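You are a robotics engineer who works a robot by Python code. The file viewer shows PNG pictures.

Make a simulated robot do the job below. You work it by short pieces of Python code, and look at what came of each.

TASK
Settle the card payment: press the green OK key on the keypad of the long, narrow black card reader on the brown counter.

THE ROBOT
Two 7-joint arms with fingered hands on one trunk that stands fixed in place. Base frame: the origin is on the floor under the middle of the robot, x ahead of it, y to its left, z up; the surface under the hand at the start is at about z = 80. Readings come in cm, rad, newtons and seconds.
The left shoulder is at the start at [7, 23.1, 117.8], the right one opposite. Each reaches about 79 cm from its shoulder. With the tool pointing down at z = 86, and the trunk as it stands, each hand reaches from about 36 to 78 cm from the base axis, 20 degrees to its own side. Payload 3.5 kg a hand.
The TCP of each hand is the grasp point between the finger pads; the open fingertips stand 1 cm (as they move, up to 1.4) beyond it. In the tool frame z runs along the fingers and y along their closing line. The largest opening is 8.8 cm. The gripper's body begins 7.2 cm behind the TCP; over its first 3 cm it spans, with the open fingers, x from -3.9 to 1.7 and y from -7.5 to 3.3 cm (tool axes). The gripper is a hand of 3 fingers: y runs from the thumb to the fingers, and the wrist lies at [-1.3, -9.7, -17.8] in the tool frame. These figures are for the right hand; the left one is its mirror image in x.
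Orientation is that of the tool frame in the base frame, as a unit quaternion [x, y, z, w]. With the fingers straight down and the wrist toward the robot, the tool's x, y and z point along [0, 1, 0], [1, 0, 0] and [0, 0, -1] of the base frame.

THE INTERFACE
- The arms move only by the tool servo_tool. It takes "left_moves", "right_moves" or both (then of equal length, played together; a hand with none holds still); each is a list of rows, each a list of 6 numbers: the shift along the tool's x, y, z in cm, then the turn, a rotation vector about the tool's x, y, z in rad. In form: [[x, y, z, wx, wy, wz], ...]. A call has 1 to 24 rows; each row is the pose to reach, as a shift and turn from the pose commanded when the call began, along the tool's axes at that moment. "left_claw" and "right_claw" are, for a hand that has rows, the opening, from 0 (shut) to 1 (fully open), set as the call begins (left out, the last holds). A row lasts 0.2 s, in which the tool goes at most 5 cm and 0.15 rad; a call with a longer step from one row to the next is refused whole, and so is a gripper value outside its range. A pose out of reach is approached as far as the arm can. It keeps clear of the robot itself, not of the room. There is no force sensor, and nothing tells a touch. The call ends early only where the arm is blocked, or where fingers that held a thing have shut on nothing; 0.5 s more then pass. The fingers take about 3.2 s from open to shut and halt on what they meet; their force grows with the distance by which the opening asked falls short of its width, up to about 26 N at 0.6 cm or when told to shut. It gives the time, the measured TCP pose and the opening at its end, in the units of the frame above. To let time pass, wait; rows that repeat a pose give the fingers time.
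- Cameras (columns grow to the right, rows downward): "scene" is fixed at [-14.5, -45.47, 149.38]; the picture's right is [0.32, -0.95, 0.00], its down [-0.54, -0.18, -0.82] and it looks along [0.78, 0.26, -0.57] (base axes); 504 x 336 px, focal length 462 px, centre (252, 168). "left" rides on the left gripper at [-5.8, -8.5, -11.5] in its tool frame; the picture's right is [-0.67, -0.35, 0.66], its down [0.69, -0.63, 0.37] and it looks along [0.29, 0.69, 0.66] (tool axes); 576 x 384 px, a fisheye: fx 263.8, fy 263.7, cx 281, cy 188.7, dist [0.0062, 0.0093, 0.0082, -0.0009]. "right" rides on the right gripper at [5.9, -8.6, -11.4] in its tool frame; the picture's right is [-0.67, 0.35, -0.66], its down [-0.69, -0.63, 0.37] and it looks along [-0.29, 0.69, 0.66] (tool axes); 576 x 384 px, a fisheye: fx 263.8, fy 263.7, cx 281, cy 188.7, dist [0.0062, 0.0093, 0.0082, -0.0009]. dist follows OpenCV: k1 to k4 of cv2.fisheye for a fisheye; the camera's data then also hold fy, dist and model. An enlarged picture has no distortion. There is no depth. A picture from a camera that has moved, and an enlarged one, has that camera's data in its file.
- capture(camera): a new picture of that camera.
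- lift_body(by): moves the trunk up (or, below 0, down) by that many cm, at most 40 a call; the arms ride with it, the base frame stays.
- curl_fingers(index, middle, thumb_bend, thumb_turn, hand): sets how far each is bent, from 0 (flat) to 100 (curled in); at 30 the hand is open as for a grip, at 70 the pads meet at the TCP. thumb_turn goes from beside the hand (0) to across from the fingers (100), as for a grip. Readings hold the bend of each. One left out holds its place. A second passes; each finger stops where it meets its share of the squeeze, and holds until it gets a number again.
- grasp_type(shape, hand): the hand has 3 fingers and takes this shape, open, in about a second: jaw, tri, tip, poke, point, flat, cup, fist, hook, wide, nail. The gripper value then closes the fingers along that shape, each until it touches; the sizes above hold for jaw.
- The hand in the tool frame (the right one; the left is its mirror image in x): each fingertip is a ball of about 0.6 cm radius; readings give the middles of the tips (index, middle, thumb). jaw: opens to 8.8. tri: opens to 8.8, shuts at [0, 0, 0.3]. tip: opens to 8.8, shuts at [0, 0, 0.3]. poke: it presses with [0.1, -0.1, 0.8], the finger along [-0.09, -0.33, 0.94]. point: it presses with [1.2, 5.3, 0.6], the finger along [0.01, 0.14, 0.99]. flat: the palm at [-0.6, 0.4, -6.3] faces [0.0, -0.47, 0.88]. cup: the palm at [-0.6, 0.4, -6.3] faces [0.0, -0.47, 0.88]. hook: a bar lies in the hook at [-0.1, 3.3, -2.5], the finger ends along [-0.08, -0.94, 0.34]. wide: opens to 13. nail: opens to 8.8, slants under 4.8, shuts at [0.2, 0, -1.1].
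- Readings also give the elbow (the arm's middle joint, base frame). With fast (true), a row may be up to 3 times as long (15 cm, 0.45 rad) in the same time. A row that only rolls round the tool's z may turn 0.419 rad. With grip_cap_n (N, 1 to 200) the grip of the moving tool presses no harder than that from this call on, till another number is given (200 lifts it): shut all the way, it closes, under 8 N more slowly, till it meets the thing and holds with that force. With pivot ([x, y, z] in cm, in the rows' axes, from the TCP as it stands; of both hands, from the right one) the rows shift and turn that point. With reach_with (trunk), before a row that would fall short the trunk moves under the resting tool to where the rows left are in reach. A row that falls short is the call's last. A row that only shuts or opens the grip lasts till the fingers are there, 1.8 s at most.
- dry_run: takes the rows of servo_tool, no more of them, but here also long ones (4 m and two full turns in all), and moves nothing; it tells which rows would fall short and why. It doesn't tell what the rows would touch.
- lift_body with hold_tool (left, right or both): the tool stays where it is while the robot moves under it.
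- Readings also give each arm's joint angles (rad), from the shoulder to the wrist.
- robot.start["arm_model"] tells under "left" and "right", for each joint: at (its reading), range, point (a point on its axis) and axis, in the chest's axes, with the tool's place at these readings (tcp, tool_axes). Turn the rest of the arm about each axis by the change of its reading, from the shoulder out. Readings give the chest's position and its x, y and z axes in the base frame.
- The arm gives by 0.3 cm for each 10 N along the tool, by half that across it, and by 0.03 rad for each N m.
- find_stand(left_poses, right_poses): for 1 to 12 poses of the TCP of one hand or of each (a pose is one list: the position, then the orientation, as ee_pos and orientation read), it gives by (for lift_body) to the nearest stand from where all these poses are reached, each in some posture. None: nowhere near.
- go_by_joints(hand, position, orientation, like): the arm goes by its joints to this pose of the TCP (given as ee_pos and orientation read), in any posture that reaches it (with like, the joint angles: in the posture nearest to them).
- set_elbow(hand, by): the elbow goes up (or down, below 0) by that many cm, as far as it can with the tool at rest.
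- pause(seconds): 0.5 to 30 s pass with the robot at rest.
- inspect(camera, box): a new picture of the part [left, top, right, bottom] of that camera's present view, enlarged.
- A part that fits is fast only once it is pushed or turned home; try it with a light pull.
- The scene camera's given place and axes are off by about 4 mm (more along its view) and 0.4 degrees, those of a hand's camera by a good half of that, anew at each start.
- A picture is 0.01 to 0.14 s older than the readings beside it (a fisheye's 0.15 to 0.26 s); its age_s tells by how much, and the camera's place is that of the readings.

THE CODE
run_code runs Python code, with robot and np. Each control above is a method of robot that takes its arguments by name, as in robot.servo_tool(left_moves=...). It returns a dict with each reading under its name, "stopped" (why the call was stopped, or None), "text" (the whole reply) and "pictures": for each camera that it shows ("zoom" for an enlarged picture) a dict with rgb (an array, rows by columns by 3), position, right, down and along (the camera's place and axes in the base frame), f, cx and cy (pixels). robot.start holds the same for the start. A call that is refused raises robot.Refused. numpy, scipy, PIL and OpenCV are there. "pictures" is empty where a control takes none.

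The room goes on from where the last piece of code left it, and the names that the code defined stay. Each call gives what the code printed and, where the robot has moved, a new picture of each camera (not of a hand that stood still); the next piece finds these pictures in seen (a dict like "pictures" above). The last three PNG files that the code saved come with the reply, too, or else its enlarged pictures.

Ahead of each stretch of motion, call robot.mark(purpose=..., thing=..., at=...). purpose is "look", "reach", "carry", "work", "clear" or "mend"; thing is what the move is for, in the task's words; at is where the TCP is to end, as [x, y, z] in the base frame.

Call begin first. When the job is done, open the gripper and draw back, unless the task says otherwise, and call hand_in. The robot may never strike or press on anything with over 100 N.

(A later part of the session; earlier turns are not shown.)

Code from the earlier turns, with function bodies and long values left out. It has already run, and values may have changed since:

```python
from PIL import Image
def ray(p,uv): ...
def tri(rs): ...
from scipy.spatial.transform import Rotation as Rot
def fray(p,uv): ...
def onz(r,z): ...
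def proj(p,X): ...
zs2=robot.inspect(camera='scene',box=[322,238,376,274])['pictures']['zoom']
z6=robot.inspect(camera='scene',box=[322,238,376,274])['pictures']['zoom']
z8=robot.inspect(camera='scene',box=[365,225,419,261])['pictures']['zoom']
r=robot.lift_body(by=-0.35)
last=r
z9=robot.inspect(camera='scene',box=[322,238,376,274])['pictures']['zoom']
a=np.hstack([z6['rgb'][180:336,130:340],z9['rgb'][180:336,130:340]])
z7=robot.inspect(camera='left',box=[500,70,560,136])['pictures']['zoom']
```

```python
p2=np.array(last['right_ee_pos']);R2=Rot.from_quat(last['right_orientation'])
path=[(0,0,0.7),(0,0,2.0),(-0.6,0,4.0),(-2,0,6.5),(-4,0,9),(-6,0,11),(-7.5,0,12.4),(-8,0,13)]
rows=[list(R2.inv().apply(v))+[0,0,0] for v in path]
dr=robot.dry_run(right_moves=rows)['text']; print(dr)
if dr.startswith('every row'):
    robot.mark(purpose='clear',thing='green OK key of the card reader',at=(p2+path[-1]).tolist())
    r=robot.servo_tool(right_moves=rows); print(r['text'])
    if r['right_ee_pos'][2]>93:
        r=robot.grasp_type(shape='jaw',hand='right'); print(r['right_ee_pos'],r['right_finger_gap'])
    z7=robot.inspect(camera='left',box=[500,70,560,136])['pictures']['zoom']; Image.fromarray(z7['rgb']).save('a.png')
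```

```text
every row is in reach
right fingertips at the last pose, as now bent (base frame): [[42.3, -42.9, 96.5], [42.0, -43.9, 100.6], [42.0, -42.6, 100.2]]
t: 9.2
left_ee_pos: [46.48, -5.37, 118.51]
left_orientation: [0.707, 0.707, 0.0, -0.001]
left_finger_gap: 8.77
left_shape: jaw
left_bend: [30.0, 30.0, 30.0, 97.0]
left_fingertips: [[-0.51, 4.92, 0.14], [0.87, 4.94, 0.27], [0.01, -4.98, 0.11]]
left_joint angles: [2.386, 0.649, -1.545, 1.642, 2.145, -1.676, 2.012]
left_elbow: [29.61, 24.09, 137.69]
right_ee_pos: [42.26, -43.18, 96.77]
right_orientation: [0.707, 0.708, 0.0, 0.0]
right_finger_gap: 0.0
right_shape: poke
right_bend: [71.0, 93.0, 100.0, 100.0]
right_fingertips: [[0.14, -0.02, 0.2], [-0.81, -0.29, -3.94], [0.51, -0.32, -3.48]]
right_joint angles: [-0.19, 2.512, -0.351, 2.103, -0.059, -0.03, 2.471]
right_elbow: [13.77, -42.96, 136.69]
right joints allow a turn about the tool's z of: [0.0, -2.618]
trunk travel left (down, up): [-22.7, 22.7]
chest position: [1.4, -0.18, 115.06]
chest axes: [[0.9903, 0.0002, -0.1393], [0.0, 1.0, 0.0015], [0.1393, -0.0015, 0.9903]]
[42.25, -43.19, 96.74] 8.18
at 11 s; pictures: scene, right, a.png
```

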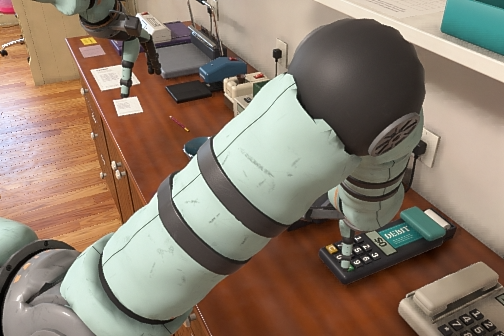

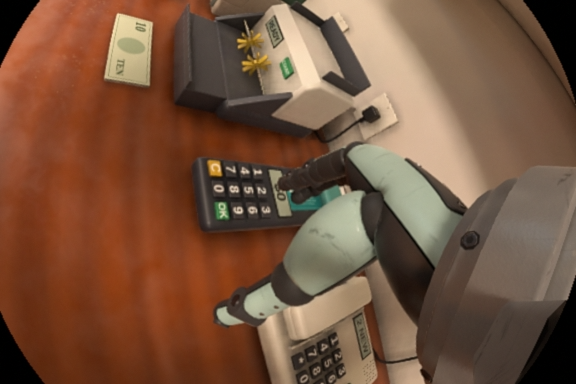

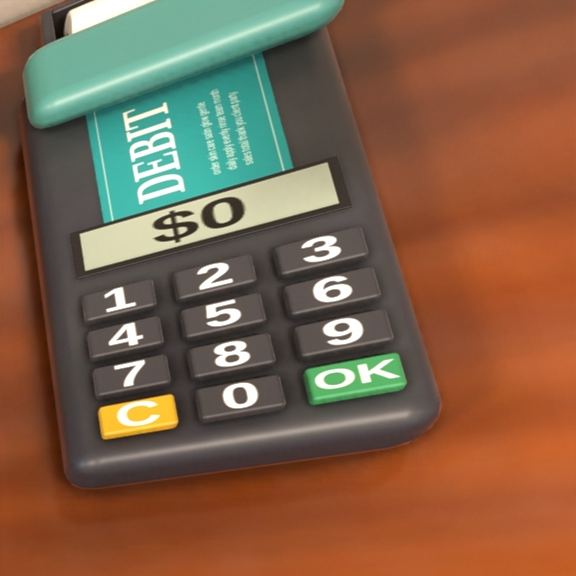

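Request:
hand_in()

```text
Handed in.
```

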